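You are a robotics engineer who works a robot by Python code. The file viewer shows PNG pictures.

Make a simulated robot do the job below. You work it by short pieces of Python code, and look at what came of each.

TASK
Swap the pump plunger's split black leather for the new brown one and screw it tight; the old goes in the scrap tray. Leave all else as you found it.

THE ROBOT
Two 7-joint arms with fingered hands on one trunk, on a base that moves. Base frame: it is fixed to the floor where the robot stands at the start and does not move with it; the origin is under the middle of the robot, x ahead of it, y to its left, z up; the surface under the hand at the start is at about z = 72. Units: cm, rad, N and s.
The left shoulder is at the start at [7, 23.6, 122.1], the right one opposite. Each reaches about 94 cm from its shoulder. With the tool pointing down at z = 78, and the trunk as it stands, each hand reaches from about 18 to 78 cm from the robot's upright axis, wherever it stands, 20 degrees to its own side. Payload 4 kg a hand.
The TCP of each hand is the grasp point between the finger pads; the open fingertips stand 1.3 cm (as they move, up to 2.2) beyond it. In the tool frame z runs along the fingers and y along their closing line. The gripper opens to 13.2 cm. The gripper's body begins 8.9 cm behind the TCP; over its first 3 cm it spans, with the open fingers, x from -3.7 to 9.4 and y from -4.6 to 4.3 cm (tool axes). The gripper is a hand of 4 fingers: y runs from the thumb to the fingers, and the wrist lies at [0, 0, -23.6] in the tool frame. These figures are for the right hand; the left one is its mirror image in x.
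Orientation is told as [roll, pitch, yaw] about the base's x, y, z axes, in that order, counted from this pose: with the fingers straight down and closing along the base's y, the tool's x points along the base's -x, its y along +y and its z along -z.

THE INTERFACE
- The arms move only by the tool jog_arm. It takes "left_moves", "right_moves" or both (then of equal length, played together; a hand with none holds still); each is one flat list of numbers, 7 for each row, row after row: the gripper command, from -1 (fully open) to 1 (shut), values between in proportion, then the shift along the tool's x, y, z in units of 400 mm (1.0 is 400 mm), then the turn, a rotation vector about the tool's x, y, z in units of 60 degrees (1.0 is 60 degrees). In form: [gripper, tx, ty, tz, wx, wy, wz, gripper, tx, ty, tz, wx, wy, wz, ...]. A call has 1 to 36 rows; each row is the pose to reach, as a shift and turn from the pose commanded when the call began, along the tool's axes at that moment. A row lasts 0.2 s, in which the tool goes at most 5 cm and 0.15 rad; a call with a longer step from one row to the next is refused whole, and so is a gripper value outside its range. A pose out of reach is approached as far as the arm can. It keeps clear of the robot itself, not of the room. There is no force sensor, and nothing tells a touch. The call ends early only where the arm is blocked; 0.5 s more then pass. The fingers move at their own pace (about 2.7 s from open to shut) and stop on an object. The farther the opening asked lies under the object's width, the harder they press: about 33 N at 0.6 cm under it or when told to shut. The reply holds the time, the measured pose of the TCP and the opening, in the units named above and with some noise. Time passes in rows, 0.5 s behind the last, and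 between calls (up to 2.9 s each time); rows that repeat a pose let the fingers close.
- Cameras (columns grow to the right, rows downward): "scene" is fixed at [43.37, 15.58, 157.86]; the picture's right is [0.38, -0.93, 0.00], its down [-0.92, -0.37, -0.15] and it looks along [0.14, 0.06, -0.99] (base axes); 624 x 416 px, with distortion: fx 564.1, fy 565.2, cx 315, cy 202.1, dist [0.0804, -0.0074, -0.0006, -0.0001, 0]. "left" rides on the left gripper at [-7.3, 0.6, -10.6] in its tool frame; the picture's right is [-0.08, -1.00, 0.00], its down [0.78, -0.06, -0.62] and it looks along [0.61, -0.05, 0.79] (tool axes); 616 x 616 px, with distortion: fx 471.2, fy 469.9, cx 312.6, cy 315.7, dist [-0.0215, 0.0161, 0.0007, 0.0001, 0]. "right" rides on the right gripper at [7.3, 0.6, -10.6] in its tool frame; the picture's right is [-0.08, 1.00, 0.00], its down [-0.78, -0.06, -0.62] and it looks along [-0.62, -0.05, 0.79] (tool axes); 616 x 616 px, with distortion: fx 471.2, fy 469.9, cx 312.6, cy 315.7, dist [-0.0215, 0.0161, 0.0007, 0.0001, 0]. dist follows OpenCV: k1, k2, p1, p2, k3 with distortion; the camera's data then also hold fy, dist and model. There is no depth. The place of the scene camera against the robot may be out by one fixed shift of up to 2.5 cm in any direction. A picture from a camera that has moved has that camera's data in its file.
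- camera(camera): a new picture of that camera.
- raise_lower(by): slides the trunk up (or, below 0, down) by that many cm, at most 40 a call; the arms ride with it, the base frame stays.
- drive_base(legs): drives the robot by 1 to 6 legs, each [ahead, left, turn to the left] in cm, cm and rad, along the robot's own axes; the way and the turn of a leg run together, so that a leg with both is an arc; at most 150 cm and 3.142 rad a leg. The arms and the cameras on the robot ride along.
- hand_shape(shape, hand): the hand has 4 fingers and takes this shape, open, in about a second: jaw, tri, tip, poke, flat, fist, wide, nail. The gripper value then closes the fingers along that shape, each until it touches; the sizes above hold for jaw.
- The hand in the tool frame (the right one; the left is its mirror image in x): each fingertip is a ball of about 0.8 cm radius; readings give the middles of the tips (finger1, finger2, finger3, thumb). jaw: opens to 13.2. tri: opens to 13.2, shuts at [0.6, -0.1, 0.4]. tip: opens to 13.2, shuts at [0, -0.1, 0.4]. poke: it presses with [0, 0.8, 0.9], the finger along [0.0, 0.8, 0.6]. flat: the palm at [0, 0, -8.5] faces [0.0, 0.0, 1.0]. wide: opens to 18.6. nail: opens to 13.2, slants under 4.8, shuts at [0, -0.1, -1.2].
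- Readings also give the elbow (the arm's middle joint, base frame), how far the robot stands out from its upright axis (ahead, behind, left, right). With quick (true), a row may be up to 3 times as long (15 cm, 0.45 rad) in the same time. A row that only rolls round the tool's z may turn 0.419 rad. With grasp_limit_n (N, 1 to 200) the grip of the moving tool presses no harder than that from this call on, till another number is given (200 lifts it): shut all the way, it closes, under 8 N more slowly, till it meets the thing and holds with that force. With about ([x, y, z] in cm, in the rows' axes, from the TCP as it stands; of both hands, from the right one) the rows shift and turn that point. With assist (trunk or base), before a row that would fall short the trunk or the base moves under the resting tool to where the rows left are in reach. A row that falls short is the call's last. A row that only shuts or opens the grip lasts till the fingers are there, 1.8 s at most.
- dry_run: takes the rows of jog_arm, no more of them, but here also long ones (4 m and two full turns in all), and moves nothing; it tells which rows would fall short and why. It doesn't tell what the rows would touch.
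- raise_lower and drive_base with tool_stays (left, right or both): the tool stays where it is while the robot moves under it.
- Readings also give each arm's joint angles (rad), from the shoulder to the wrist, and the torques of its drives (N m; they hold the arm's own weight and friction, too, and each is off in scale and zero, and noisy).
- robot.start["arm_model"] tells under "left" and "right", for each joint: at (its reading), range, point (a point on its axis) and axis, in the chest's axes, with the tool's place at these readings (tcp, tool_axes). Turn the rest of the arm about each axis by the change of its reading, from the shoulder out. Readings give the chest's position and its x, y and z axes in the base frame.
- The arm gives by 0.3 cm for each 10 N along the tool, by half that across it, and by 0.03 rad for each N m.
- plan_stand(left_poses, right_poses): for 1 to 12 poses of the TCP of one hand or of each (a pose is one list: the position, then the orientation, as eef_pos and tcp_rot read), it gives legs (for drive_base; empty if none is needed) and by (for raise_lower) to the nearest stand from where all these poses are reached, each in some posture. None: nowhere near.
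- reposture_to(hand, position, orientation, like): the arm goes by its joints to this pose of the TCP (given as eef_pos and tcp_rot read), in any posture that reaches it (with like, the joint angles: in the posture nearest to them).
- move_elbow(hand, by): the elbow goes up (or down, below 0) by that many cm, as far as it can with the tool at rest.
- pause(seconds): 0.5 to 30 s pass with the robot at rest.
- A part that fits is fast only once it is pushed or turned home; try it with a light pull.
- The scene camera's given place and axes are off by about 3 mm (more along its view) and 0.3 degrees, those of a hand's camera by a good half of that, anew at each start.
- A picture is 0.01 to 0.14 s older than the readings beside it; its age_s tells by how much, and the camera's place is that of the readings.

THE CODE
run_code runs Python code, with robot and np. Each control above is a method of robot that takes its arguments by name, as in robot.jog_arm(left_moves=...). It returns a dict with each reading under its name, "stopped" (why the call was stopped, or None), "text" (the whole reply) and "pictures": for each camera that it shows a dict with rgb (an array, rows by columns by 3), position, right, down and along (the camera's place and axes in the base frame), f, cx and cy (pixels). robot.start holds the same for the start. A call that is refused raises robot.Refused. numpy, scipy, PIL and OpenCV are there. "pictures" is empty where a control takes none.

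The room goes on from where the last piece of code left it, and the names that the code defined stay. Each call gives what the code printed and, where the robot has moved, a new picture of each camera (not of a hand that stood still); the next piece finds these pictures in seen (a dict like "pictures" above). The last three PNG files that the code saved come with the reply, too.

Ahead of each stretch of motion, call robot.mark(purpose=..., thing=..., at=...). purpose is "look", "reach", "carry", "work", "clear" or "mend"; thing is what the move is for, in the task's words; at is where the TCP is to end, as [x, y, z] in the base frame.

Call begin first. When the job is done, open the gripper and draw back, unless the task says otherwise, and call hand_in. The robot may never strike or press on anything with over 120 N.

Request:
begin()

```text
The code runs in /workdir/runs/start0.
time_s: 0.0
left_eef_pos: [41.17, 37.95, 92.84]
left_tcp_rot: [-0.001, 0.003, 0.0]
left_finger_gap: 13.21
left_shape: jaw
left_fingertips: [[-2.22, 7.43, 0.49], [0.0, 7.42, 0.53], [2.21, 7.34, 0.57], [-0.02, -7.67, 0.39]]
left_joint angles: [2.094, 1.267, -2.103, 2.147, -1.464, 0.11, -2.295]
left_joint torques: [12.78, -7.37, 6.88, -0.75, -0.33, 0.09, -0.08]
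left_elbow: [18.68, 56.03, 127.21]
right_eef_pos: [40.99, -3.07, 99.25]
right_tcp_rot: [-0.002, 0.002, 0.0]
right_finger_gap: 13.19
right_shape: jaw
right_fingertips: [[2.33, 7.32, 0.49], [-0.07, 7.42, 0.5], [-2.36, 7.37, 0.51], [-0.1, -7.44, 0.46]]
right_joint angles: [1.892, 0.321, -1.635, 2.054, -1.461, 0.284, 1.74]
right_joint torques: [17.78, 0.36, 7.21, -1.73, -0.12, 0.09, 0.02]
right_elbow: [39.2, -31.5, 132.66]
trunk travel left (down, up): [-70.0, 24.0]
robot x, y, heading: [0.02, 0.03, 0.002]
stands out: [51.1, 28.8, 63.8, 37.4]
chest position: [0.45, 0.13, 122.05]
chest axes: [[1.0, 0.0, -0.0031], [0.0, 1.0, -0.0014], [0.0031, 0.0014, 1.0]]
at 0 s; pictures: scene, right, left
```

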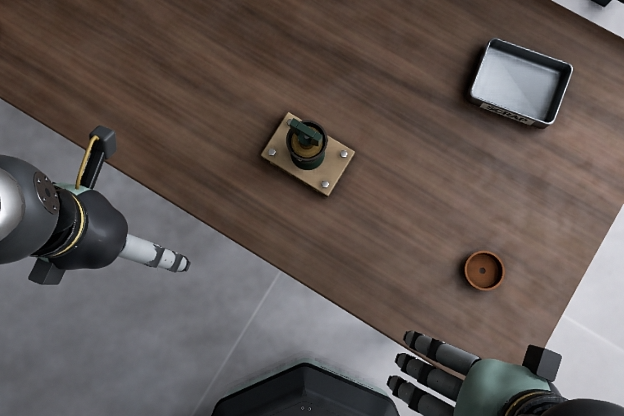

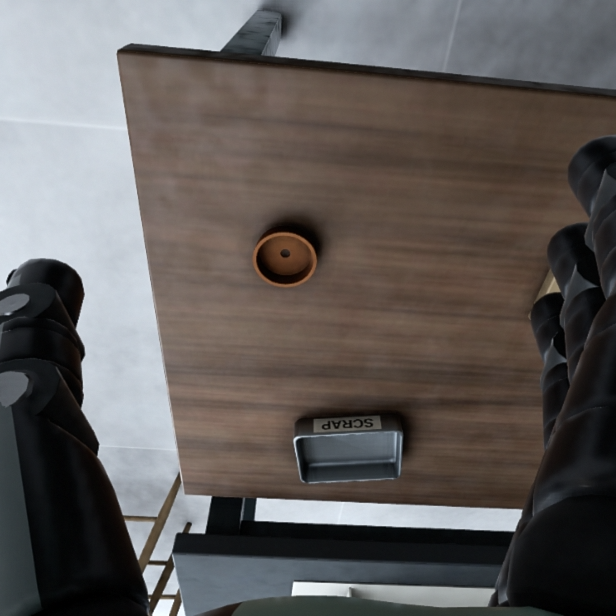

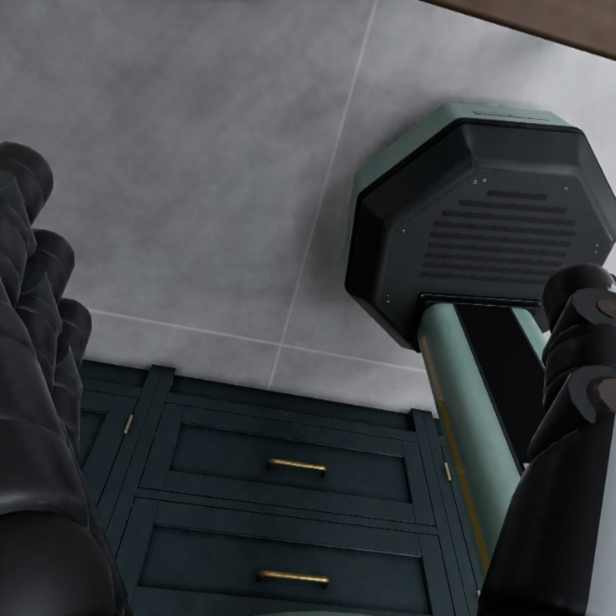

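```python
import numpy as np, cv2
from PIL import Image
s=robot.start
print(s.keys())
for k,v in s['pictures'].items():
    print(k,{a:(b if a!='rgb' else b.shape) for a,b in v.items()})
print(s['arm_model'])
def crop(pic,x0,y0,x1,y1,sc,name):
    im=Image.fromarray(pic['rgb'][y0:y1,x0:x1]).resize(((x1-x0)*sc,(y1-y0)*sc),Image.LANCZOS); im.save(name)
crop(s['pictures']['scene'],250,100,370,210,8,'a.png')
crop(s['pictures']['scene'],450,240,520,305,10,'b.png')
crop(s['pictures']['right'],240,215,340,300,8,'c.png')
```

```text
dict_keys(['stopped', 'text', 'time_s', 'left_eef_pos', 'left_tcp_rot', 'left_finger_gap', 'left_shape', 'left_fingertips', 'left_joint angles', 'left_joint torques', 'left_elbow', 'right_eef_pos', 'right_tcp_rot', 'right_finger_gap', 'right_shape', 'right_fingertips', 'right_joint angles', 'right_joint torques', 'right_elbow', 'trunk travel left (down, up)', 'robot x, y, heading', 'stands out', 'chest position', 'chest axes', 'pictures', 'arm_model'])
scene {'position': array([ 43.37,  15.58, 157.86]), 'right': array([ 0.3757, -0.9267,  0.    ]), 'down': array([-0.9164, -0.3715, -0.1488]), 'along': array([ 0.1379,  0.0559, -0.9889]), 'f': 564.1, 'cx': 315.0, 'cy': 202.1, 'fy': 565.2, 'dist': array([ 0.0804, -0.0074, -0.0006, -0.0001,  0.    ]), 'model': 'radial', 'age_s': 0.094, 'rgb': (416, 624, 3)}
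right {'position': array([ 33.73,  -2.21, 109.73]), 'right': array([ 0.078,  0.997, -0.002]), 'down': array([ 0.7868, -0.0603,  0.6143]), 'along': array([ 0.6122, -0.0495, -0.7891]), 'f': 471.2, 'cx': 312.6, 'cy': 315.7, 'fy': 469.9, 'dist': array([-0.0215,  0.0161,  0.0007,  0.0001,  0.    ]), 'model': 'radial', 'age_s': 0.102, 'rgb': (616, 616, 3)}
left {'position': array([ 48.28,  38.71, 103.46]), 'right': array([ 0.0765, -0.997 ,  0.0024]), 'down': array([-0.7832, -0.0587,  0.6189]), 'along': array([-0.617 , -0.0492, -0.7855]), 'f': 471.2, 'cx': 312.6, 'cy': 315.7, 'fy': 469.9, 'dist': array([-0.0215,  0.0161,  0.0007,  0.0001,  0.    ]), 'model': 'radial', 'age_s': 0.101, 'rgb': (616, 616, 3)}
{'left': {'at': [2.09457, 1.26693, -2.10312, 2.14675, -1.46363, 0.10926, -2.29581], 'range': [[-1.15192, 2.96706], [-0.40143, 2.56563], [-2.56563, 2.56563], [0.03491, 2.51327], [-1.46608, 1.46608], [-2.00713, 2.00713], [-3.00197, 3.00197]], 'point': [[6.62, 16.05, 0.07], [6.62, 23.38, 0.08], [9.31, 33.32, 1.66], [18.63, 55.71, 5.27], [39.72, 37.16, 2.71], [40.39, 37.74, -5.09], [40.42, 37.75, -10.59]], 'axis': [[0.0, -1.0, -0.0014], [-0.5028, -0.0012, 0.8644], [-0.2586, -0.954, -0.1518], [0.0146, 0.1532, -0.9881], [-0.7429, -0.6597, -0.1133], [-0.6638, 0.7479, -0.0021], [-0.0046, -0.0013, 1.0]], 'slides': [False, False, False, False, False, False, False], 'tcp': [40.5, 37.77, -28.72], 'tool_axes': [[-1.0, -0.0009, -0.0046], [-0.0009, 1.0, 0.0013], [0.0046, 0.0013, -1.0]]}, 'right': {'at': [1.89141, 0.32044, -1.63555, 2.0546, -1.46049, 0.28431, 1.74009], 'range': [[-1.15192, 2.96706], [-0.40143, 2.56563], [-2.56563, 2.56563], [0.03491, 2.51327], [-1.46608, 1.46608], [-2.00713, 2.00713], [-3.00197, 3.00197]], 'point': [[6.62, -16.4, 0.03], [6.62, -23.72, 0.01], [16.0, -27.01, 3.16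], [38.87, -31.71, 10.61], [38.01, -3.6, 8.57], [40.22, -3.22, 1.05], [40.25, -3.21, -4.45]], 'axis': [[0.0, -1.0, -0.0014], [0.3182, 0.0014, -0.948], [0.8998, -0.3155, 0.3015], [-0.2982, 0.06, 0.9526], [0.9447, 0.1614, 0.2855], [-0.1686, 0.9857, 0.0007], [0.005, 0.0016, -1.0]], 'slides': [False, False, False, False, False, False, False], 'tcp': [40.34, -3.18, -22.58], 'tool_axes': [[-1.0, 0.0, -0.005], [0.0, 1.0, 0.0016], [0.005, 0.0016, -1.0]]}}
at 0 s; pictures: a.png, b.png, c.png
```

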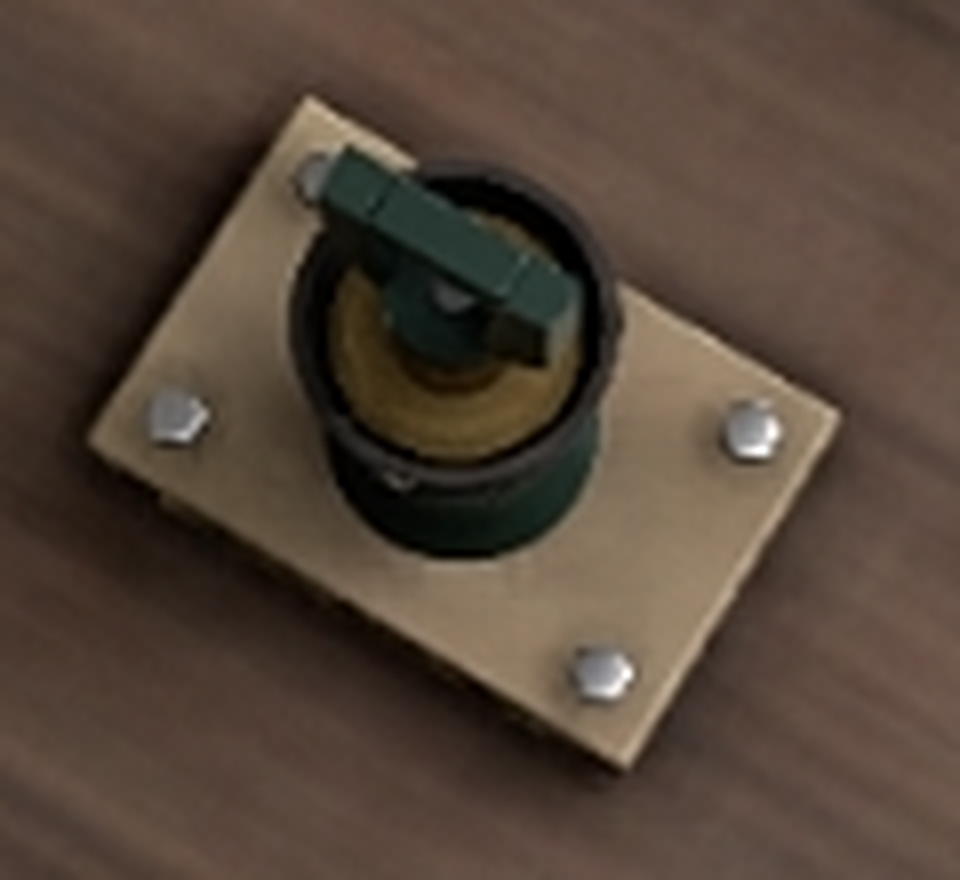

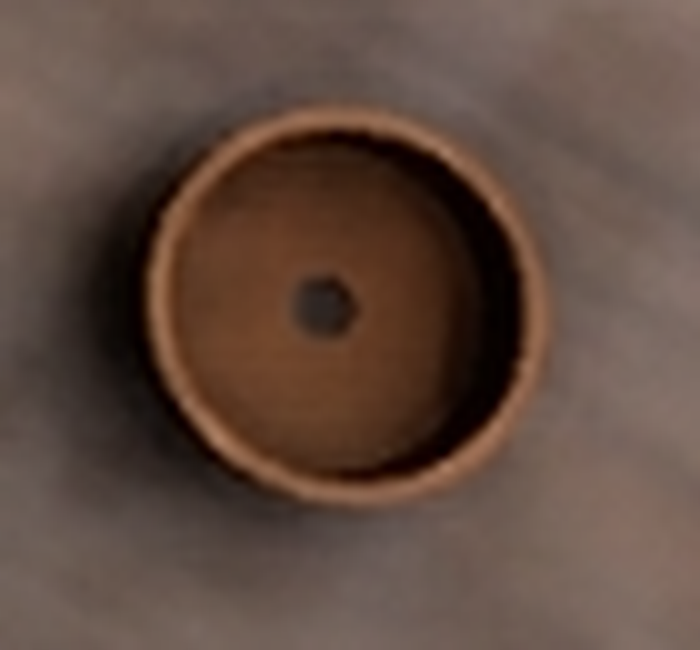

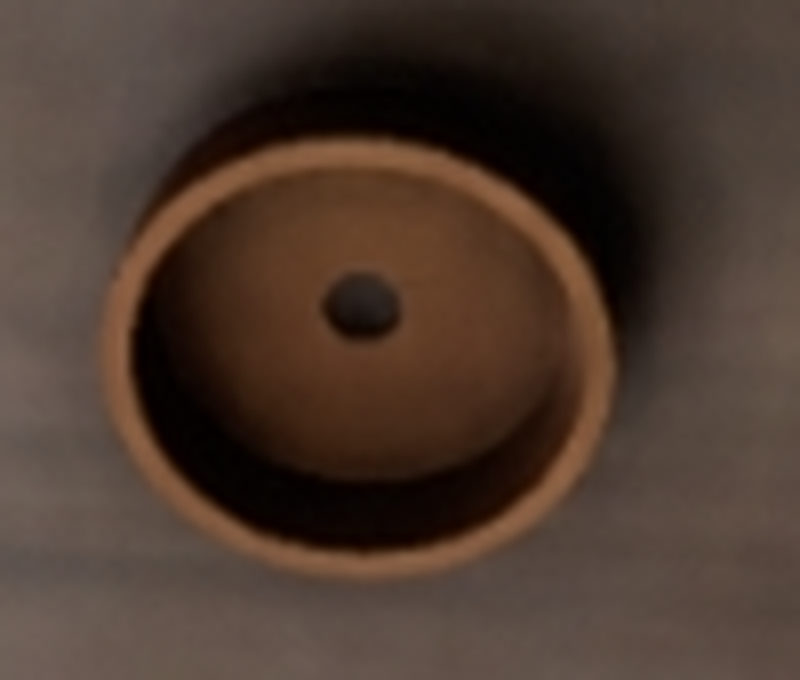

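```python
from scipy.spatial.transform import Rotation as Rot
from scipy.optimize import least_squares
def Kmat(p): return np.array([[p['f'],0,p['cx']],[0,p.get('fy',p['f']),p['cy']],[0,0,1.]])
def Rcam(p): return np.stack([p['right'],p['down'],p['along']],1)
def ray(p,u,v):
    n=cv2.undistortPoints(np.array([[[u,v]]],float),Kmat(p),np.array(p['dist'],float))[0,0]
    d=Rcam(p)@np.array([n[0],n[1],1.]); return np.array(p['position'],float),d/np.linalg.norm(d)
def onz(p,u,v,z):
    o,d=ray(p,u,v); return o+d*(z-o[2])/d[2]
def proj(p,X):
    X=np.atleast_2d(np.array(X,float)); c=(X-p['position'])@Rcam(p)
    return cv2.projectPoints(c,np.zeros(3),np.zeros(3),Kmat(p),np.array(p['dist'],float))[0][:,0]
def tri(rs):
    A=np.zeros((3,3));b=np.zeros(3)
    for o,d in rs:
        M=np.eye(3)-np.outer(d,d);A+=M;b+=M@o
    X=np.linalg.solve(A,b); return X,[np.linalg.norm(np.cross(X-o,d)) for o,d in rs]
S0=s['pictures']['scene'];R0=s['pictures']['right']
print('hole',tri([ray(S0,450+32.5-.5,240+30.7-.5),ray(R0,240+362/8-.5,215+305/8-.5)]))
print('hole z72',onz(S0,482,270.2,72),onz(R0,284.75,252.6,72))
print('corner',onz(R0,118,51,72),onz(R0,184,494,72))
for nm,(u,v) in dict(c1=(308,95),c2=(842,412),c3=(628,770),c4=(88,440),b1=(318,178),b2=(753,432),b3=(603,675),b4=(178,418),stud=(452,293),rimL=(290,320),rimR=(622,320),rimB=(455,490),rimT=(455,157),w1=(335,175),w2=(565,310),base=(462,560)).items():
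    print(nm,[onz(S0,250+u/8-.5,100+v/8-.5,z).round(1) for z in (74,80,85)])
for u,v in [(494,39),(573,66),(549,126),(470,96)]: print('tray',onz(S0,u,v,75).round(1))
for u,v in [(293,437),(404,430),(400,477),(301,483)]: print('trayR',onz(R0,u,v,75).round(1))
for u,v in [(0,99),(280,270),(440,362),(624,205),(545,347),(551,0),(624,41)]: print('table',onz(S0,u,v,72).round(1))
crop(R0,500,240,616,360,8,'a.png')
crop(S0,455,25,590,140,7,'b.png')
```

```text
hole (array([55.10770281, -6.49239941, 72.61591765]), [np.float64(0.00859120853607949), np.float64(0.008591208536073062)])
hole z72 [55.19543592 -6.6604006  72.        ] [55.45582536 -6.55491467 72.        ]
corner [ 38.13825277 -16.48343296  72.        ] [ 94.28231724 -25.71011758  72.        ]
c1 [array([66.5, 29.5, 74. ]), array([64.9, 28.5, 80. ]), array([63.5, 27.6, 85. ])]
c2 [array([64.6, 17.7, 74. ]), array([63.1, 17.5, 80. ]), array([61.8, 17.4, 85. ])]
c3 [array([56.7, 18.9, 74. ]), array([55.7, 18.6, 80. ]), array([54.9, 18.4, 85. ])]
c4 [array([58.7, 30.7, 74. ]), array([57.6, 29.7, 80. ]), array([56.7, 28.8, 85. ])]
b1 [array([65.1, 28.6, 74. ]), array([63.5, 27.7, 80. ]), array([62.3, 26.9, 85. ])]
b2 [array([63.6, 19.1, 74. ]), array([62.2, 18.8, 80. ]), array([61. , 18.6, 85. ])]
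b3 [array([58.2, 20. , 74. ]), array([57.1, 19.7, 80. ]), array([56.3, 19.4, 85. ])]
b4 [array([59.8, 29.3, 74. ]), array([58.6, 28.3, 80. ]), array([57.6, 27.5, 85. ])]
stud [array([64. , 25.4, 74. ]), array([62.5, 24.7, 80. ]), array([61.3, 24.1, 85. ])]
rimL [array([62.3, 28.1, 74. ]), array([61. , 27.2, 80. ]), array([59.8, 26.4, 85. ])]
rimR [array([64.7, 22.2, 74. ]), array([63.2, 21.7, 80. ]), array([61.9, 21.3, 85. ])]
rimB [array([60.4, 23.9, 74. ]), array([59.2, 23.3, 80. ]), array([58.2, 22.8, 85. ])]
rimT [array([66.5, 26.4, 74. ]), array([64.8, 25.6, 80. ]), array([63.4, 25. , 85. ])]
w1 [array([65.3, 28.4, 74. ]), array([63.7, 27.5, 80. ]), array([62.4, 26.7, 85. ])]
w2 [array([64.5, 23.3, 74. ]), array([63. , 22.7, 80. ]), array([61.7, 22.3, 85. ])]
base [array([59.2, 23.3, 74. ]), array([58.1, 22.7, 80. ]), array([57.2, 22.3, 85. ])]
tray [88.5  4.3 75. ]
tray [88.8 -8.  75. ]
tray [78.7 -7.8 75. ]
tray [78.8  4.6 75. ]
trayR [78.5 -8.1 75. ]
trayR [78.2  4.8 75. ]
trayR [87.6  4.7 75. ]
trayR [88. -8. 75.]
table [52.  71.4 72. ]
table [43.8 21.4 72. ]
table [40.3 -5.4 72. ]
table [ 72.4 -22.8  72. ]
table [ 48.2 -18.7  72. ]
table [99.4 -2.1 72. ]
table [ 97.  -14.8  72. ]
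at 0 s; pictures: a.png, b.png
```

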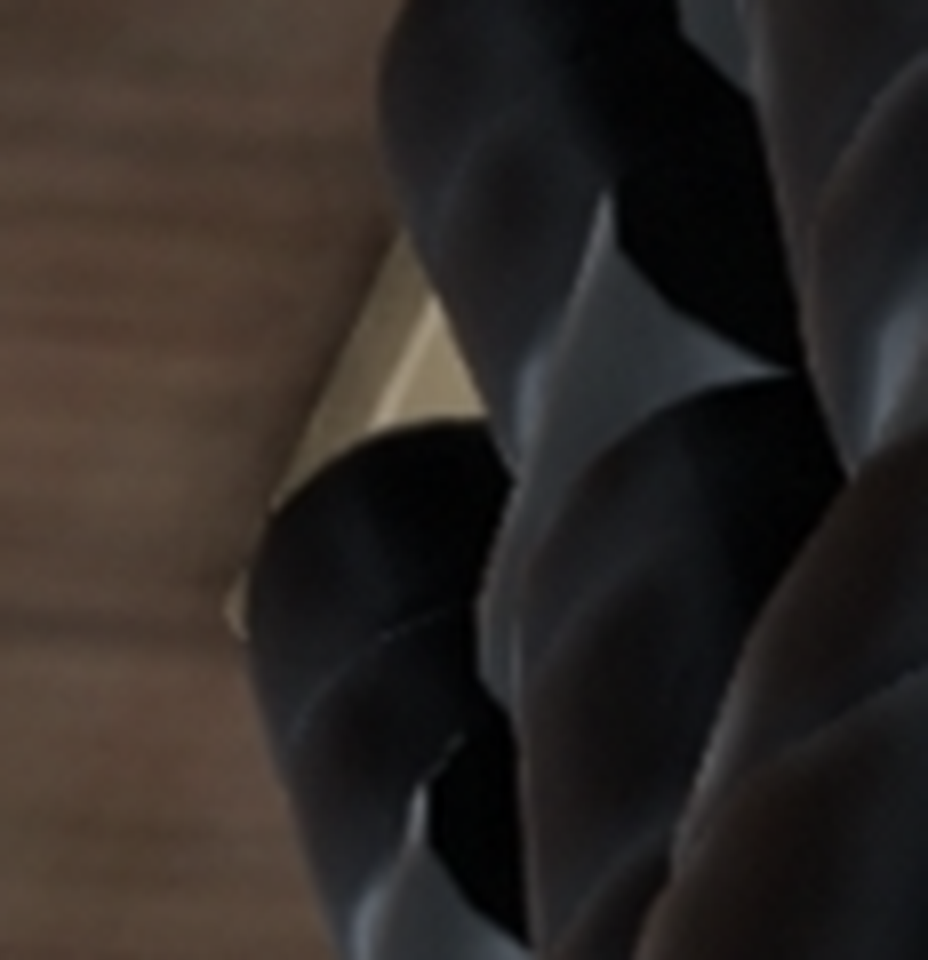

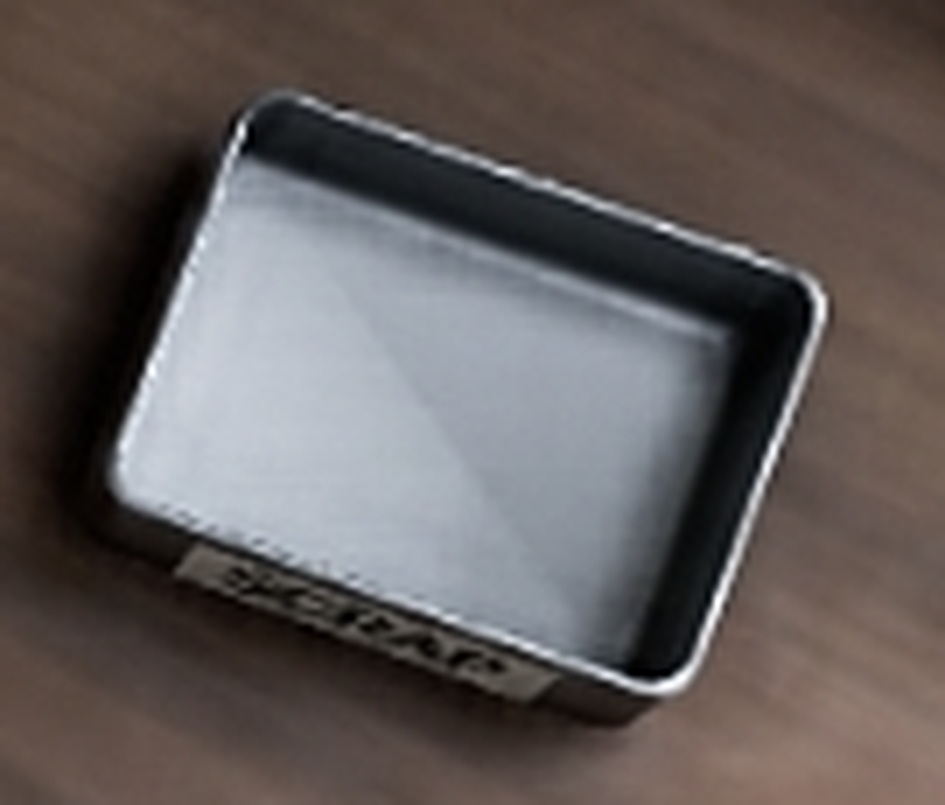

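```python
L0=s['pictures']['left']
print('leg foot',[onz(R0,u,v,0).round(1) for u,v in [(260,10),(282,14),(278,40)]])
for z in (10,20,30):
    print(z,'base',[onz(S0,u,v,z).round(1) for u,v in [(305,362),(395,400),(215,403)]],[onz(L0,u,v,z).round(1) for u,v in [(445,104),(555,112),(355,172),(346,288)]])
print('table edge',[onz(L0,u,v,72).round(1) for u,v in [(420,0),(615,60)]])
r=robot.plan_stand(left_poses=[[61.5,24.2,84,0,0,1.41],[61.5,24.2,95,0,0,1.41],[61.5,24.2,84,0,0,-1.73]],right_poses=[[61.5,24.2,80,0,0,0.8],[61.5,24.2,92,0,0,0.8],[83.5,-1.7,76,0,0,0.3],[83.5,-1.7,86,0,0,0.3],[55.3,-6.6,73.5,0,0,0.3]])
print(r['text'] if isinstance(r,dict) else r)
```

```text
leg foot [array([ 41.8, -13.5,   0. ]), array([42.8, -9.2,  0. ]), array([ 47.2, -10.6,   0. ])]
10 base [array([25.2, 11. , 10. ]), array([ 25.3, -13.3,  10. ]), array([ 7.9, 28. , 10. ])] [array([27.2, 12. , 10. ]), array([27.4, -9.1, 10. ]), array([12.8, 27.1, 10. ]), array([-16. ,  25.5,  10. ])]
20 base [array([26.5, 11.3, 20. ]), array([ 26.6, -11.3,  20. ]), array([10.3, 27.2, 20. ])] [array([29.4, 14.9, 20. ]), array([29.7, -4. , 20. ]), array([16.6, 28.3, 20. ]), array([-9.1, 26.9, 20. ])]
30 base [array([27.7, 11.6, 30. ]), array([27.8, -9.4, 30. ]), array([12.7, 26.4, 30. ])] [array([31.7, 17.7, 30. ]), array([31.9,  1.1, 30. ]), array([20.4, 29.6, 30. ]), array([-2.3, 28.3, 30. ])]
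table edge [array([46.5, 32.5, 72. ]), array([44.4, 20.2, 72. ])]
legs: [[22.5, 15.0, 0.0]]
by: -10.0
at 0 s; pictures: scene
```

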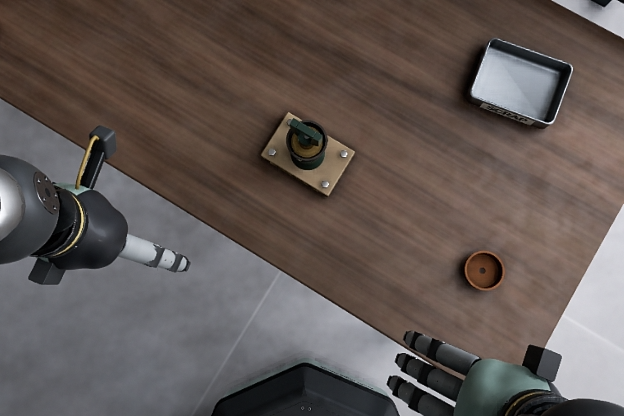

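```python
AM=s['arm_model']
R00=np.diag([-1.,1,-1])
def rpy2R(rpy): return Rot.from_euler('xyz',rpy).as_matrix()@R00
def R2rpy(R): return Rot.from_matrix(R@R00).as_euler('xyz')
def fk(h,q):
    m=AM[h];R=np.eye(3);t=np.zeros(3);pts=[]
    for i in range(7):
        a=np.array(m['axis'][i]);a=a/np.linalg.norm(a);p=np.array(m['point'][i])
        pts.append(R@p+t)
        Ri=Rot.from_rotvec(a*(q[i]-m['at'][i])).as_matrix()
        t=t+R@(p-Ri@p);R=R@Ri
    return R@np.array(m['tcp'])+t,R@np.array(m['tool_axes']).T,pts
def ik(h,pos,R,chest,q0,w=0.02):
    rg=np.array(AM[h]['range']);q0=np.clip(q0,rg[:,0]+1e-3,rg[:,1]-1e-3)
    def f(q):
        p,Rq,_=fk(h,q)
        return np.r_[(p+chest-pos),30*Rot.from_matrix(Rq@R.T).as_rotvec(),w*(q-q0)]
    r=least_squares(f,q0,bounds=(rg[:,0],rg[:,1]))
    return r.x,np.linalg.norm(r.fun[:6]),fk(h,r.x)[2][3]+chest
np.set_printoptions(precision=2,suppress=True,linewidth=160)
for ch in ([15,12,122],[18,14,122],[18,14,117],[20,15,117]):
    ch=np.array(ch,float);print('chest',ch)
    for h,P in (('left',[[61.5,24.2,84,0,0,1.41],[61.5,24.2,95,0,0,1.41],[58,42,92,0,0,1.41]]),('right',[[61.5,24.2,80,0,0,0.8],[61.5,24.2,92,0,0,0.8],[83,-1.7,76,0,0,0.3],[83,-1.7,76,0,-0.25,0.],[83,-1.7,86,0,0,0.3],[55.3,-6.6,73.5,0,0,0.3]])):
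        for p in P:
            q,e,el=ik(h,np.array(p[:3]),rpy2R(p[3:]),ch,np.array(AM[h]['at']))
            print(h,p,q,round(e,2),el)
```

```text
chest [ 15.  12. 122.]
left [61.5, 24.2, 84, 0, 0, 1.41] [ 1.62  0.52 -1.86  1.89 -1.31 -0.04 -0.37] 0.0 [ 53.23  50.09 122.91]
left [61.5, 24.2, 95, 0, 0, 1.41] [ 1.86  0.54 -1.8   1.97 -1.4   0.2  -0.31] 0.0 [ 51.86  50.68 130.33]
left [58, 42, 92, 0, 0, 1.41] [ 1.95  1.04 -2.01  2.14 -1.38  0.11 -0.67] 0.0 [ 40.71  63.89 128.36]
right [61.5, 24.2, 80, 0, 0, 0.8] [ 1.67 -0.25 -2.09  1.33 -1.06  0.23  0.81] 0.0 [ 54.59  -0.52 123.96]
right [61.5, 24.2, 92, 0, 0, 0.8] [ 1.88 -0.18 -1.92  1.44 -1.21  0.36  0.83] 0.0 [ 53.95  -2.49 131.26]
right [83, -1.7, 76, 0, 0, 0.3] [ 1.58 -0.02 -2.56  0.76 -0.77  0.66  0.77] 0.0 [ 56.33  -9.18 119.78]
right [83, -1.7, 76, 0, -0.25, 0.0] [ 1.57  0.23 -2.18  1.13 -0.87  0.04  0.99] 0.0 [ 56.   -17.26 120.14]
right [83, -1.7, 86, 0, 0, 0.3] [ 1.77  0.05 -2.43  0.92 -0.95  0.65  0.69] 0.0 [ 56.16 -11.42 126.84]
right [55.3, -6.6, 73.5, 0, 0, 0.3] [ 1.51  0.66 -2.1   1.99 -1.06 -0.26  0.98] 0.0 [ 50.63 -30.78 118.65]
chest [ 18.  14. 122.]
left [61.5, 24.2, 84, 0, 0, 1.41] [ 1.62  0.49 -1.86  1.98 -1.31 -0.06 -0.26] 0.0 [ 56.74  50.96 122.85]
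left [61.5, 24.2, 95, 0, 0, 1.41] [ 1.86  0.51 -1.78  2.07 -1.39  0.19 -0.18] 0.0 [ 55.27  51.63 130.69]
left [58, 42, 92, 0, 0, 1.41] [ 1.96  1.04 -2.01  2.26 -1.37  0.09 -0.54] 0.0 [ 43.66  65.85 128.65]
right [61.5, 24.2, 80, 0, 0, 0.8] [ 1.66 -0.17 -2.04  1.5  -1.1   0.12  0.87] 0.0 [ 58.39  -1.18 123.71]
right [61.5, 24.2, 92, 0, 0, 0.8] [ 1.86 -0.1  -1.86  1.6  -1.25  0.28  0.91] 0.0 [ 57.7   -3.17 130.88]
right [83, -1.7, 76, 0, 0, 0.3] [ 1.6   0.14 -2.35  0.97 -0.91  0.44  0.67] 0.0 [ 59.38 -12.29 121.01]
right [83, -1.7, 76, 0, -0.25, 0.0] [ 1.58  0.35 -2.14  1.3  -0.88 -0.06  1.  ] 0.0 [ 58.18 -19.11 120.62]
right [83, -1.7, 86, 0, 0, 0.3] [ 1.78  0.21 -2.24  1.11 -1.08  0.45  0.64] 0.0 [ 58.75 -14.61 127.24]
right [55.3, -6.6, 73.5, 0, 0, 0.3] [ 1.49  0.74 -2.11  2.09 -1.07 -0.33  0.97] 0.0 [ 51.8  -31.24 118.29]
chest [ 18.  14. 117.]
left [61.5, 24.2, 84, 0, 0, 1.41] [ 1.73  0.5  -1.83  2.03 -1.35  0.05 -0.21] 0.0 [ 56.29  51.3  121.53]
left [61.5, 24.2, 95, 0, 0, 1.41] [ 1.96  0.51 -1.74  2.07 -1.43  0.32 -0.19] 0.0 [ 54.12  51.76 128.89]
left [58, 42, 92, 0, 0, 1.41] [ 2.08  1.04 -1.97  2.28 -1.45  0.23 -0.53] 0.0 [ 42.67  65.88 125.92]
right [61.5, 24.2, 80, 0, 0, 0.8] [ 1.74 -0.14 -1.96  1.56 -1.16  0.18  0.9 ] 0.0 [ 58.33  -2.13 121.73]
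right [61.5, 24.2, 92, 0, 0, 0.8] [ 1.94 -0.09 -1.79  1.61 -1.3   0.36  0.9 ] 0.0 [ 56.88  -3.69 128.82]
right [83, -1.7, 76, 0, 0, 0.3] [ 1.69  0.18 -2.29  1.05 -1.    0.43  0.66] 0.0 [ 59.19 -13.69 119.25]
right [83, -1.7, 76, 0, -0.25, 0.0] [ 1.66  0.39 -2.09  1.38 -0.97 -0.04  1.02] 0.0 [ 57.8  -20.35 118.42]
right [83, -1.7, 86, 0, 0, 0.3] [ 1.86  0.22 -2.21  1.14 -1.15  0.49  0.63] 0.0 [ 58.13 -15.03 125.08]
right [55.3, -6.6, 73.5, 0, 0, 0.3] [ 1.57  0.79 -2.03  2.18 -1.19 -0.26  1.05] 0.0 [ 51.12 -32.34 115.54]
chest [ 20.  15. 117.]
left [61.5, 24.2, 84, 0, 0, 1.41] [ 1.73  0.48 -1.82  2.09 -1.34  0.04 -0.13] 0.0 [ 58.57  51.61 121.64]
left [61.5, 24.2, 95, 0, 0, 1.41] [ 1.97  0.5  -1.73  2.13 -1.41  0.32 -0.1 ] 0.0 [ 56.22  52.22 129.26]
left [58, 42, 92, 0, 0, 1.41] [ 2.1   1.04 -1.96  2.36 -1.44  0.23 -0.45] 0.0 [ 44.47  66.93 126.19]
right [61.5, 24.2, 80, 0, 0, 0.8] [ 1.73 -0.1  -1.93  1.65 -1.18  0.13  0.95] 0.0 [ 60.61  -2.33 121.45]
right [61.5, 24.2, 92, 0, 0, 0.8] [ 1.93 -0.05 -1.75  1.71 -1.32  0.33  0.96] 0.0 [ 59.17  -3.94 128.57]
right [83, -1.7, 76, 0, 0, 0.3] [ 1.69  0.27 -2.22  1.18 -1.04  0.34  0.66] 0.0 [ 60.73 -15.55 119.45]
right [83, -1.7, 76, 0, -0.25, 0.0] [ 1.66  0.45 -2.07  1.48 -0.99 -0.09  1.04] 0.0 [ 59.07 -21.41 118.45]
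right [83, -1.7, 86, 0, 0, 0.3] [ 1.85  0.31 -2.13  1.26 -1.2   0.4   0.64] 0.0 [ 59.57 -16.93 124.96]
right [55.3, -6.6, 73.5, 0, 0, 0.3] [ 1.55  0.84 -2.03  2.25 -1.2  -0.3   1.06] 0.0 [ 51.96 -32.61 115.22]
at 0 s; pictures: none, as the robot has not moved
```

```python
from scipy.spatial.transform import Slerp
CMD={};GR={'left':-1.,'right':-1.};LAST={}
def meas(r,h): return np.array(r[h+'_eef_pos'],float),rpy2R(r[h+'_tcp_rot'])
def sync(r,hs=('left','right')):
    for h in hs: CMD[h]=meas(r,h)
def show(r,hs=('left','right')):
    global LAST
    LAST=r
    print('t',r['time_s'],'stopped',r['stopped'],'base',r.get('robot x, y, heading'),'chest',r.get('chest position'))
    for h in hs:
        print(h,r[h+'_eef_pos'],r[h+'_tcp_rot'],'gap',r[h+'_finger_gap'],'q',r[h+'_joint angles'],'tau',r[h+'_joint torques'])
def g_of(gap,mx=13.2): return float(np.clip(1-2*gap/mx,-1,1))
def rows_from(h,poses):
    p0,R0_=CMD[h];out=[]
    for p,R,g in poses:
        out+= [float(g)]+list(R0_.T@(p-p0)/40)+list(Rot.from_matrix(R0_.T@R).as_rotvec()/(np.pi/3))
    return [float(x) for x in out]
def ease(t): return t*t*(3-2*t)
def line(h,p,R,g=None,n=None,v=3.0,w=0.095,start=None,sm=True):
    p0,R0_,g0=start if start is not None else (*CMD[h],GR[h])
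    p=np.array(p,float);R=R0_ if R is None else R;g=g0 if g is None else g
    rv=Rot.from_matrix(R0_.T@R).as_rotvec()
    if n is None: n=max(1,int(np.ceil(max(np.linalg.norm(p-p0)/v,np.linalg.norm(rv)/w))))
    return [(p0+(p-p0)*e,R0_@Rot.from_rotvec(rv*e).as_matrix(),g) for e in [(ease((i+1)/n) if sm else (i+1)/n) for i in range(n)]]
def play(L=None,Rr=None,dry=False,**kw):
    a={};P={'left':L,'right':Rr};n=max(len(x) for x in P.values() if x)
    for h,x in P.items():
        if x:
            x=list(x)+[x[-1]]*(n-len(x));P[h]=x;a[h+'_moves']=rows_from(h,x)
    if dry:
        r=robot.dry_run(**a);print(r['text']);return r
    r=robot.jog_arm(**a,**kw)
    for h,x in P.items():
        if x:
            GR[h]=x[-1][2]
            if r['stopped']: CMD[h]=meas(r,h)
            else: CMD[h]=(x[-1][0].copy(),x[-1][1].copy())
    show(r,[h for h in P if P[h]])
    if r['stopped']: print(r['text'])
    return r
def Y(yaw): return rpy2R([0,0,yaw])
robot.mark(purpose='reach',thing='wing nut of the pump plunger',at=[59.2,51,92.8])
r=robot.drive_base(legs=[[18,13,0]]);show(r);sync(r);print(r['text'])
```

```text
t 2.3 stopped None base [18.43, 12.68, 0.001] chest [18.67, 13.1, 122.11]
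left [59.38, 51.12, 92.95] [-0.003, 0.005, 0.002] gap 13.21 q [2.094, 1.267, -2.101, 2.147, -1.464, 0.112, -2.295] tau [12.99, -7.12, 7.01, -0.91, -0.36, 0.04, -0.04]
right [59.16, 10.14, 99.35] [-0.002, 0.002, 0.001] gap 13.19 q [1.892, 0.319, -1.635, 2.054, -1.461, 0.286, 1.74] tau [17.99, 0.79, 7.25, -1.27, -0.13, 0.02, 0.09]
time_s: 2.3
left_eef_pos: [59.38, 51.12, 92.95]
left_tcp_rot: [-0.003, 0.005, 0.002]
left_finger_gap: 13.21
left_shape: jaw
left_fingertips: [[-2.22, 7.43, 0.49], [0.0, 7.42, 0.53], [2.21, 7.34, 0.57], [-0.02, -7.67, 0.39]]
left_joint angles: [2.094, 1.267, -2.101, 2.147, -1.464, 0.112, -2.295]
left_joint torques: [12.99, -7.12, 7.01, -0.91, -0.36, 0.04, -0.04]
left_elbow: [37.27, 69.01, 127.01]
right_eef_pos: [59.16, 10.14, 99.35]
right_tcp_rot: [-0.002, 0.002, 0.001]
right_finger_gap: 13.19
right_shape: jaw
right_fingertips: [[2.33, 7.32, 0.49], [-0.07, 7.42, 0.5], [-2.36, 7.37, 0.51], [-0.1, -7.44, 0.46]]
right_joint angles: [1.892, 0.319, -1.635, 2.054, -1.461, 0.286, 1.74]
right_joint torques: [17.99, 0.79, 7.25, -1.27, -0.13, 0.02, 0.09]
right_elbow: [57.42, -18.07, 132.6]
trunk travel left (down, up): [-70.0, 24.0]
robot x, y, heading: [18.43, 12.68, 0.001]
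stands out: [51.1, 28.8, 63.8, 37.4]
chest position: [18.67, 13.1, 122.11]
chest axes: [[1.0, 0.0012, -0.0031], [-0.0012, 1.0, -0.0015], [0.0031, 0.0015, 1.0]]
at 2 s; pictures: scene, right, left
```

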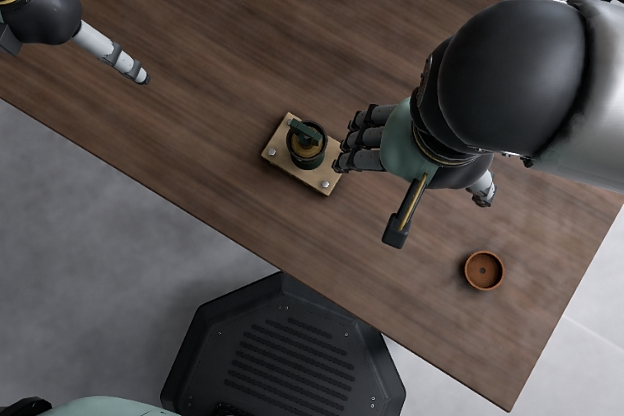

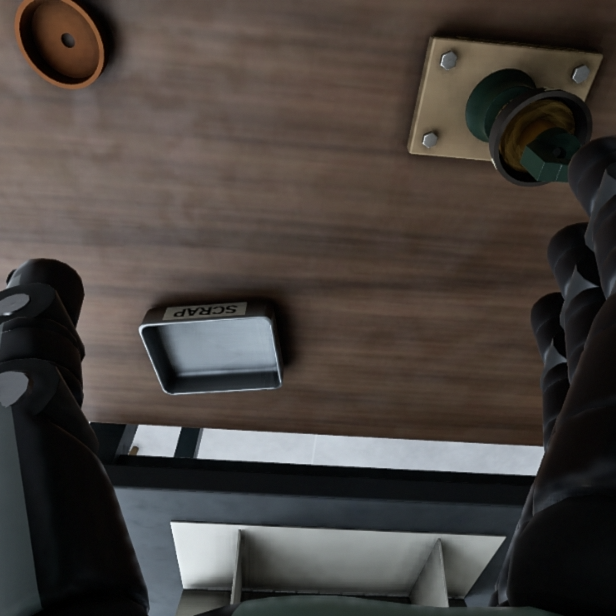

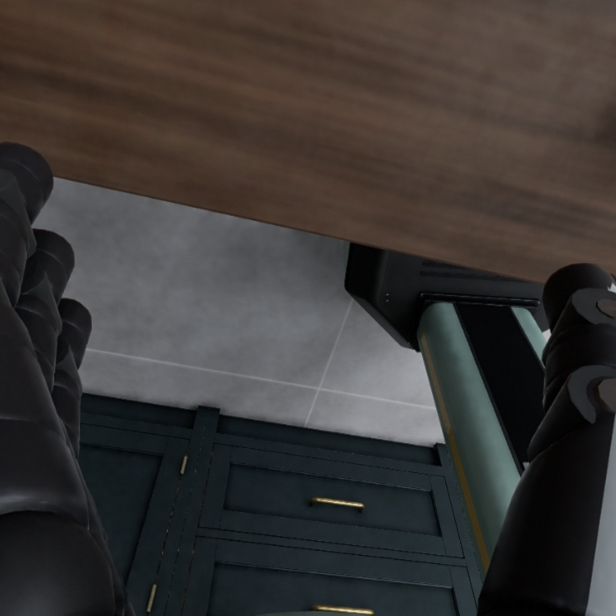

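```python
R1=seen['right'];S1=seen['scene']
def cropg(pic,x0,y0,x1,y1,sc,name,gam=0.6,pts=None):
    a=(255*(pic['rgb'][y0:y1,x0:x1]/255.)**gam).astype(np.uint8)
    im=np.array(Image.fromarray(a).resize(((x1-x0)*sc,(y1-y0)*sc),Image.BICUBIC))
    if pts is not None:
        for u,v in proj(pic,pts): cv2.circle(im,(int(round((u+.5-x0)*sc)),int(round((v+.5-y0)*sc))),1,(255,0,0),-1)
    Image.fromarray(im).save(name)
cropg(R1,460,60,616,200,7,'a.png')
cropg(S1,275,110,340,175,15,'b.png')
def sp(u,v): return ray(S0,250+u/8-.5,100+v/8-.5)
print(tri([sp(753,432),ray(R1,430,140)]),tri([sp(603,675),ray(R1,449,60)]),tri([sp(178,418),ray(R1,581,74)]))
print(tri([sp(455,323),ray(R1,542,137)]))
print(tri([ray(S0,482,270.2),ray(R1,68,40)]),tri([ray(R0,284.75,252.6),ray(R1,68,40)]))
```

```text
(array([64.41, 19.14, 71.27]), [np.float64(0.1437121471549074), np.float64(0.1437121471549239)]) (array([58.83, 20.15, 70.79]), [np.float64(0.06211907977572253), np.float64(0.06211907977573702)]) (array([60.28, 29.7 , 71.7 ]), [np.float64(0.07324834773073734), np.float64(0.07324834773075642)])
(array([62.28, 24.57, 79.01]), [np.float64(0.021540590129160785), np.float64(0.02154059012917293)])
(array([55.15, -6.38, 73.2 ]), [np.float64(0.11724735043888353), np.float64(0.1172473504388967)]) (array([55.25, -6.6 , 72.54]), [np.float64(0.13276283040991818), np.float64(0.13276283040993378)])
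at 2 s; pictures: a.png, b.png
```

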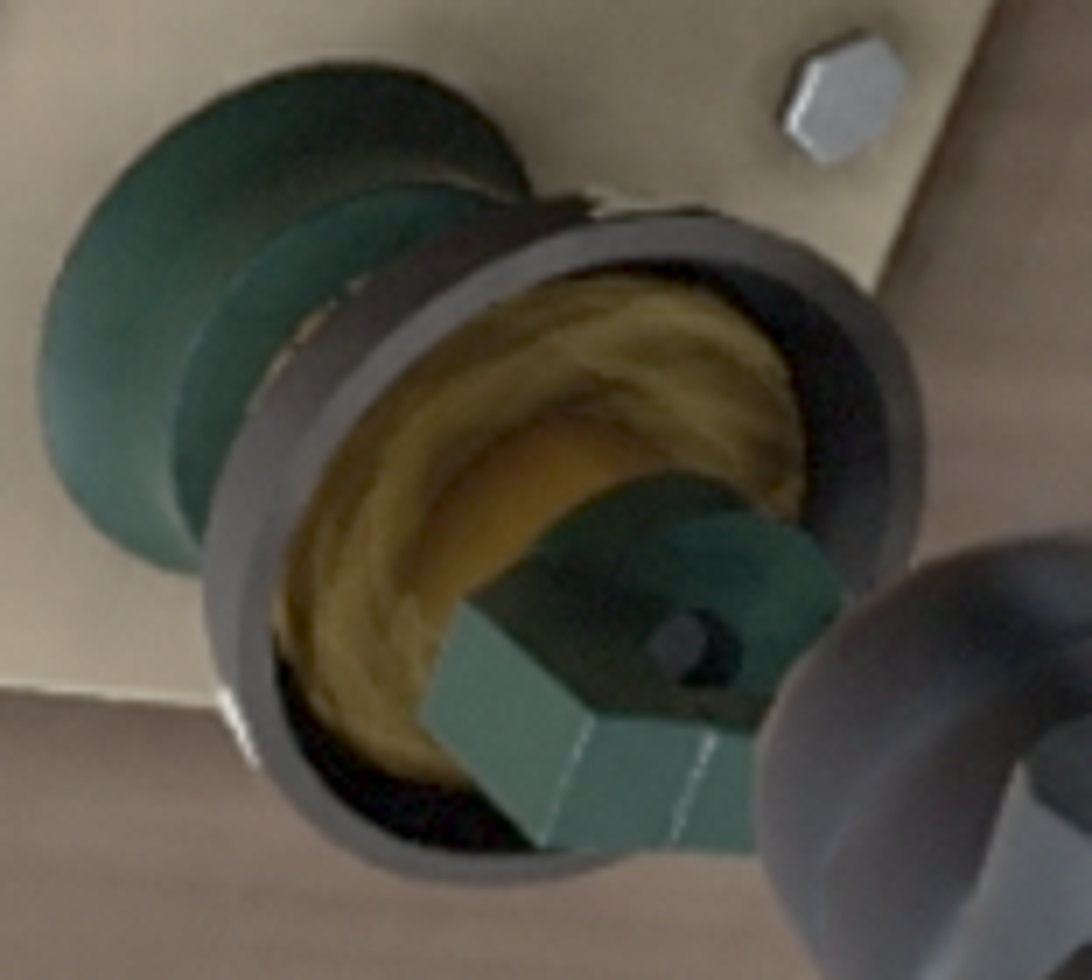

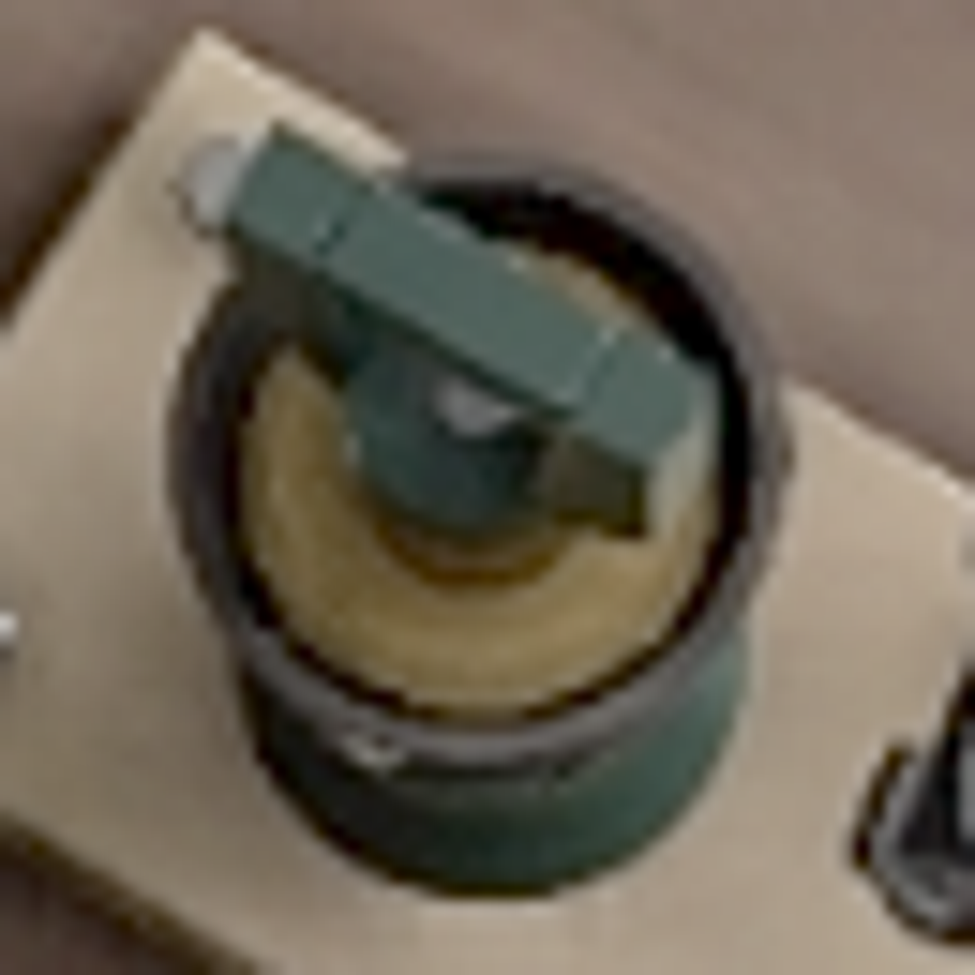

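```python
robot.mark(purpose='reach',thing='nut of the pump plunger',at=[62.5,35,93])
L=line('left',[63,35,93],Y(1.41),g=g_of(8),n=16)
Rr=line('right',[59,1,89],Y(1.35),n=16)
play(L,Rr,dry=True)
r=play(L,Rr)
```

```text
every row is in reach
left fingertips at the last pose, as now bent (base frame): [[55.8, 38.3, 92.6], [55.4, 36.1, 92.6], [55.1, 33.8, 92.6], [70.3, 33.7, 92.7]]
right fingertips at the last pose, as now bent (base frame): [[51.2, 0.3, 88.4], [51.7, 2.5, 88.4], [52.2, 4.8, 88.4], [66.2, -0.7, 88.5]]
t 6.7 stopped None base [18.42, 12.67, 0.001] chest [18.67, 13.06, 122.24]
left [62.73, 34.89, 93.08] [-0.002, -0.002, 1.408] gap 7.93 q [2.016, 0.782, -2.053, 2.145, -1.271, 0.169, -0.422] tau [17.3, -3.16, 6.43, -1.57, -0.31, 0.19, -0.08]
right [58.8, 0.96, 88.98] [0.003, 0.002, 1.347] gap 13.19 q [1.932, 0.499, -2.065, 2.197, -1.138, 0.079, 0.29] tau [17.43, -0.81, 6.75, -1.1, -0.22, 0.24, 0.04]
at 7 s; pictures: scene, right, left
```

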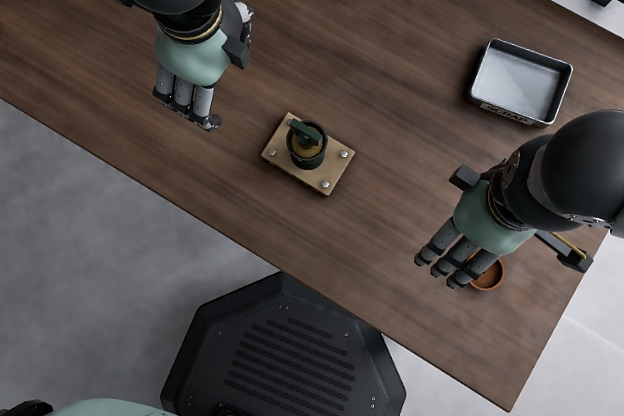

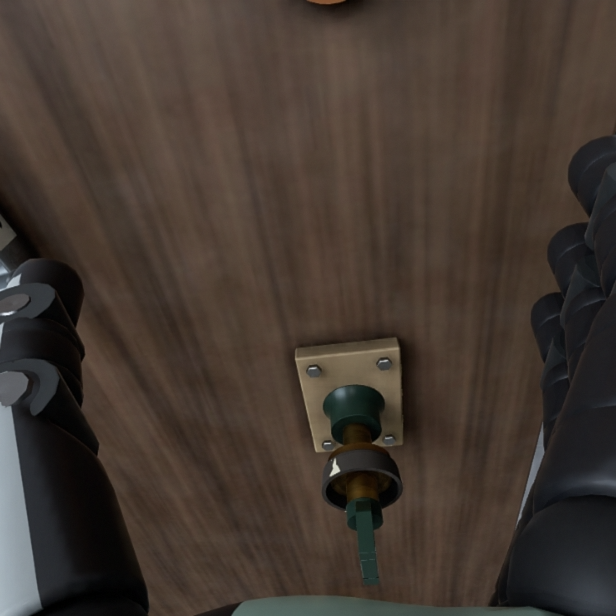

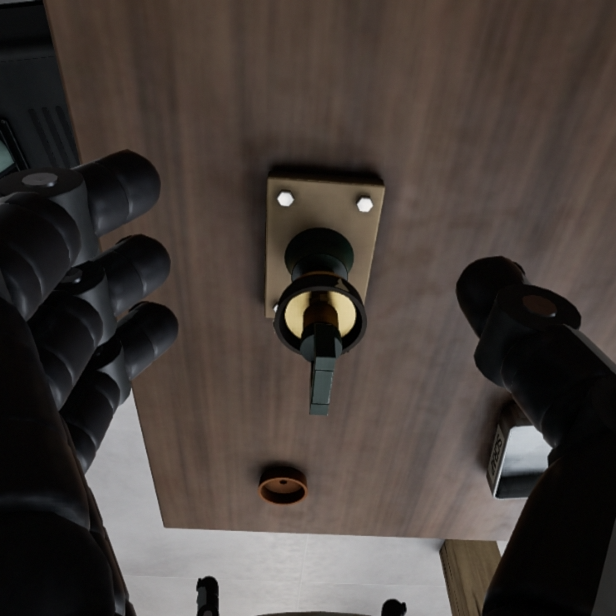

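```python
R2=seen['right'];L2=seen['left'];S2=seen['scene']
cropg(R2,285,330,425,595,5,'a.png')
cropg(L2,255,165,395,425,5,'b.png')
for p in (R2,L2): print(p['position'],p['right'],p['down'],p['along'])
```

```text
[56.8  -5.88 99.54] [-0.95  0.3   0.  ] [0.24 0.75 0.61] [ 0.18  0.59 -0.79]
[ 63.31  42.07 103.81] [ 1.   -0.09  0.  ] [-0.07 -0.79  0.61] [-0.05 -0.61 -0.79]
at 7 s; pictures: a.png, b.png
```

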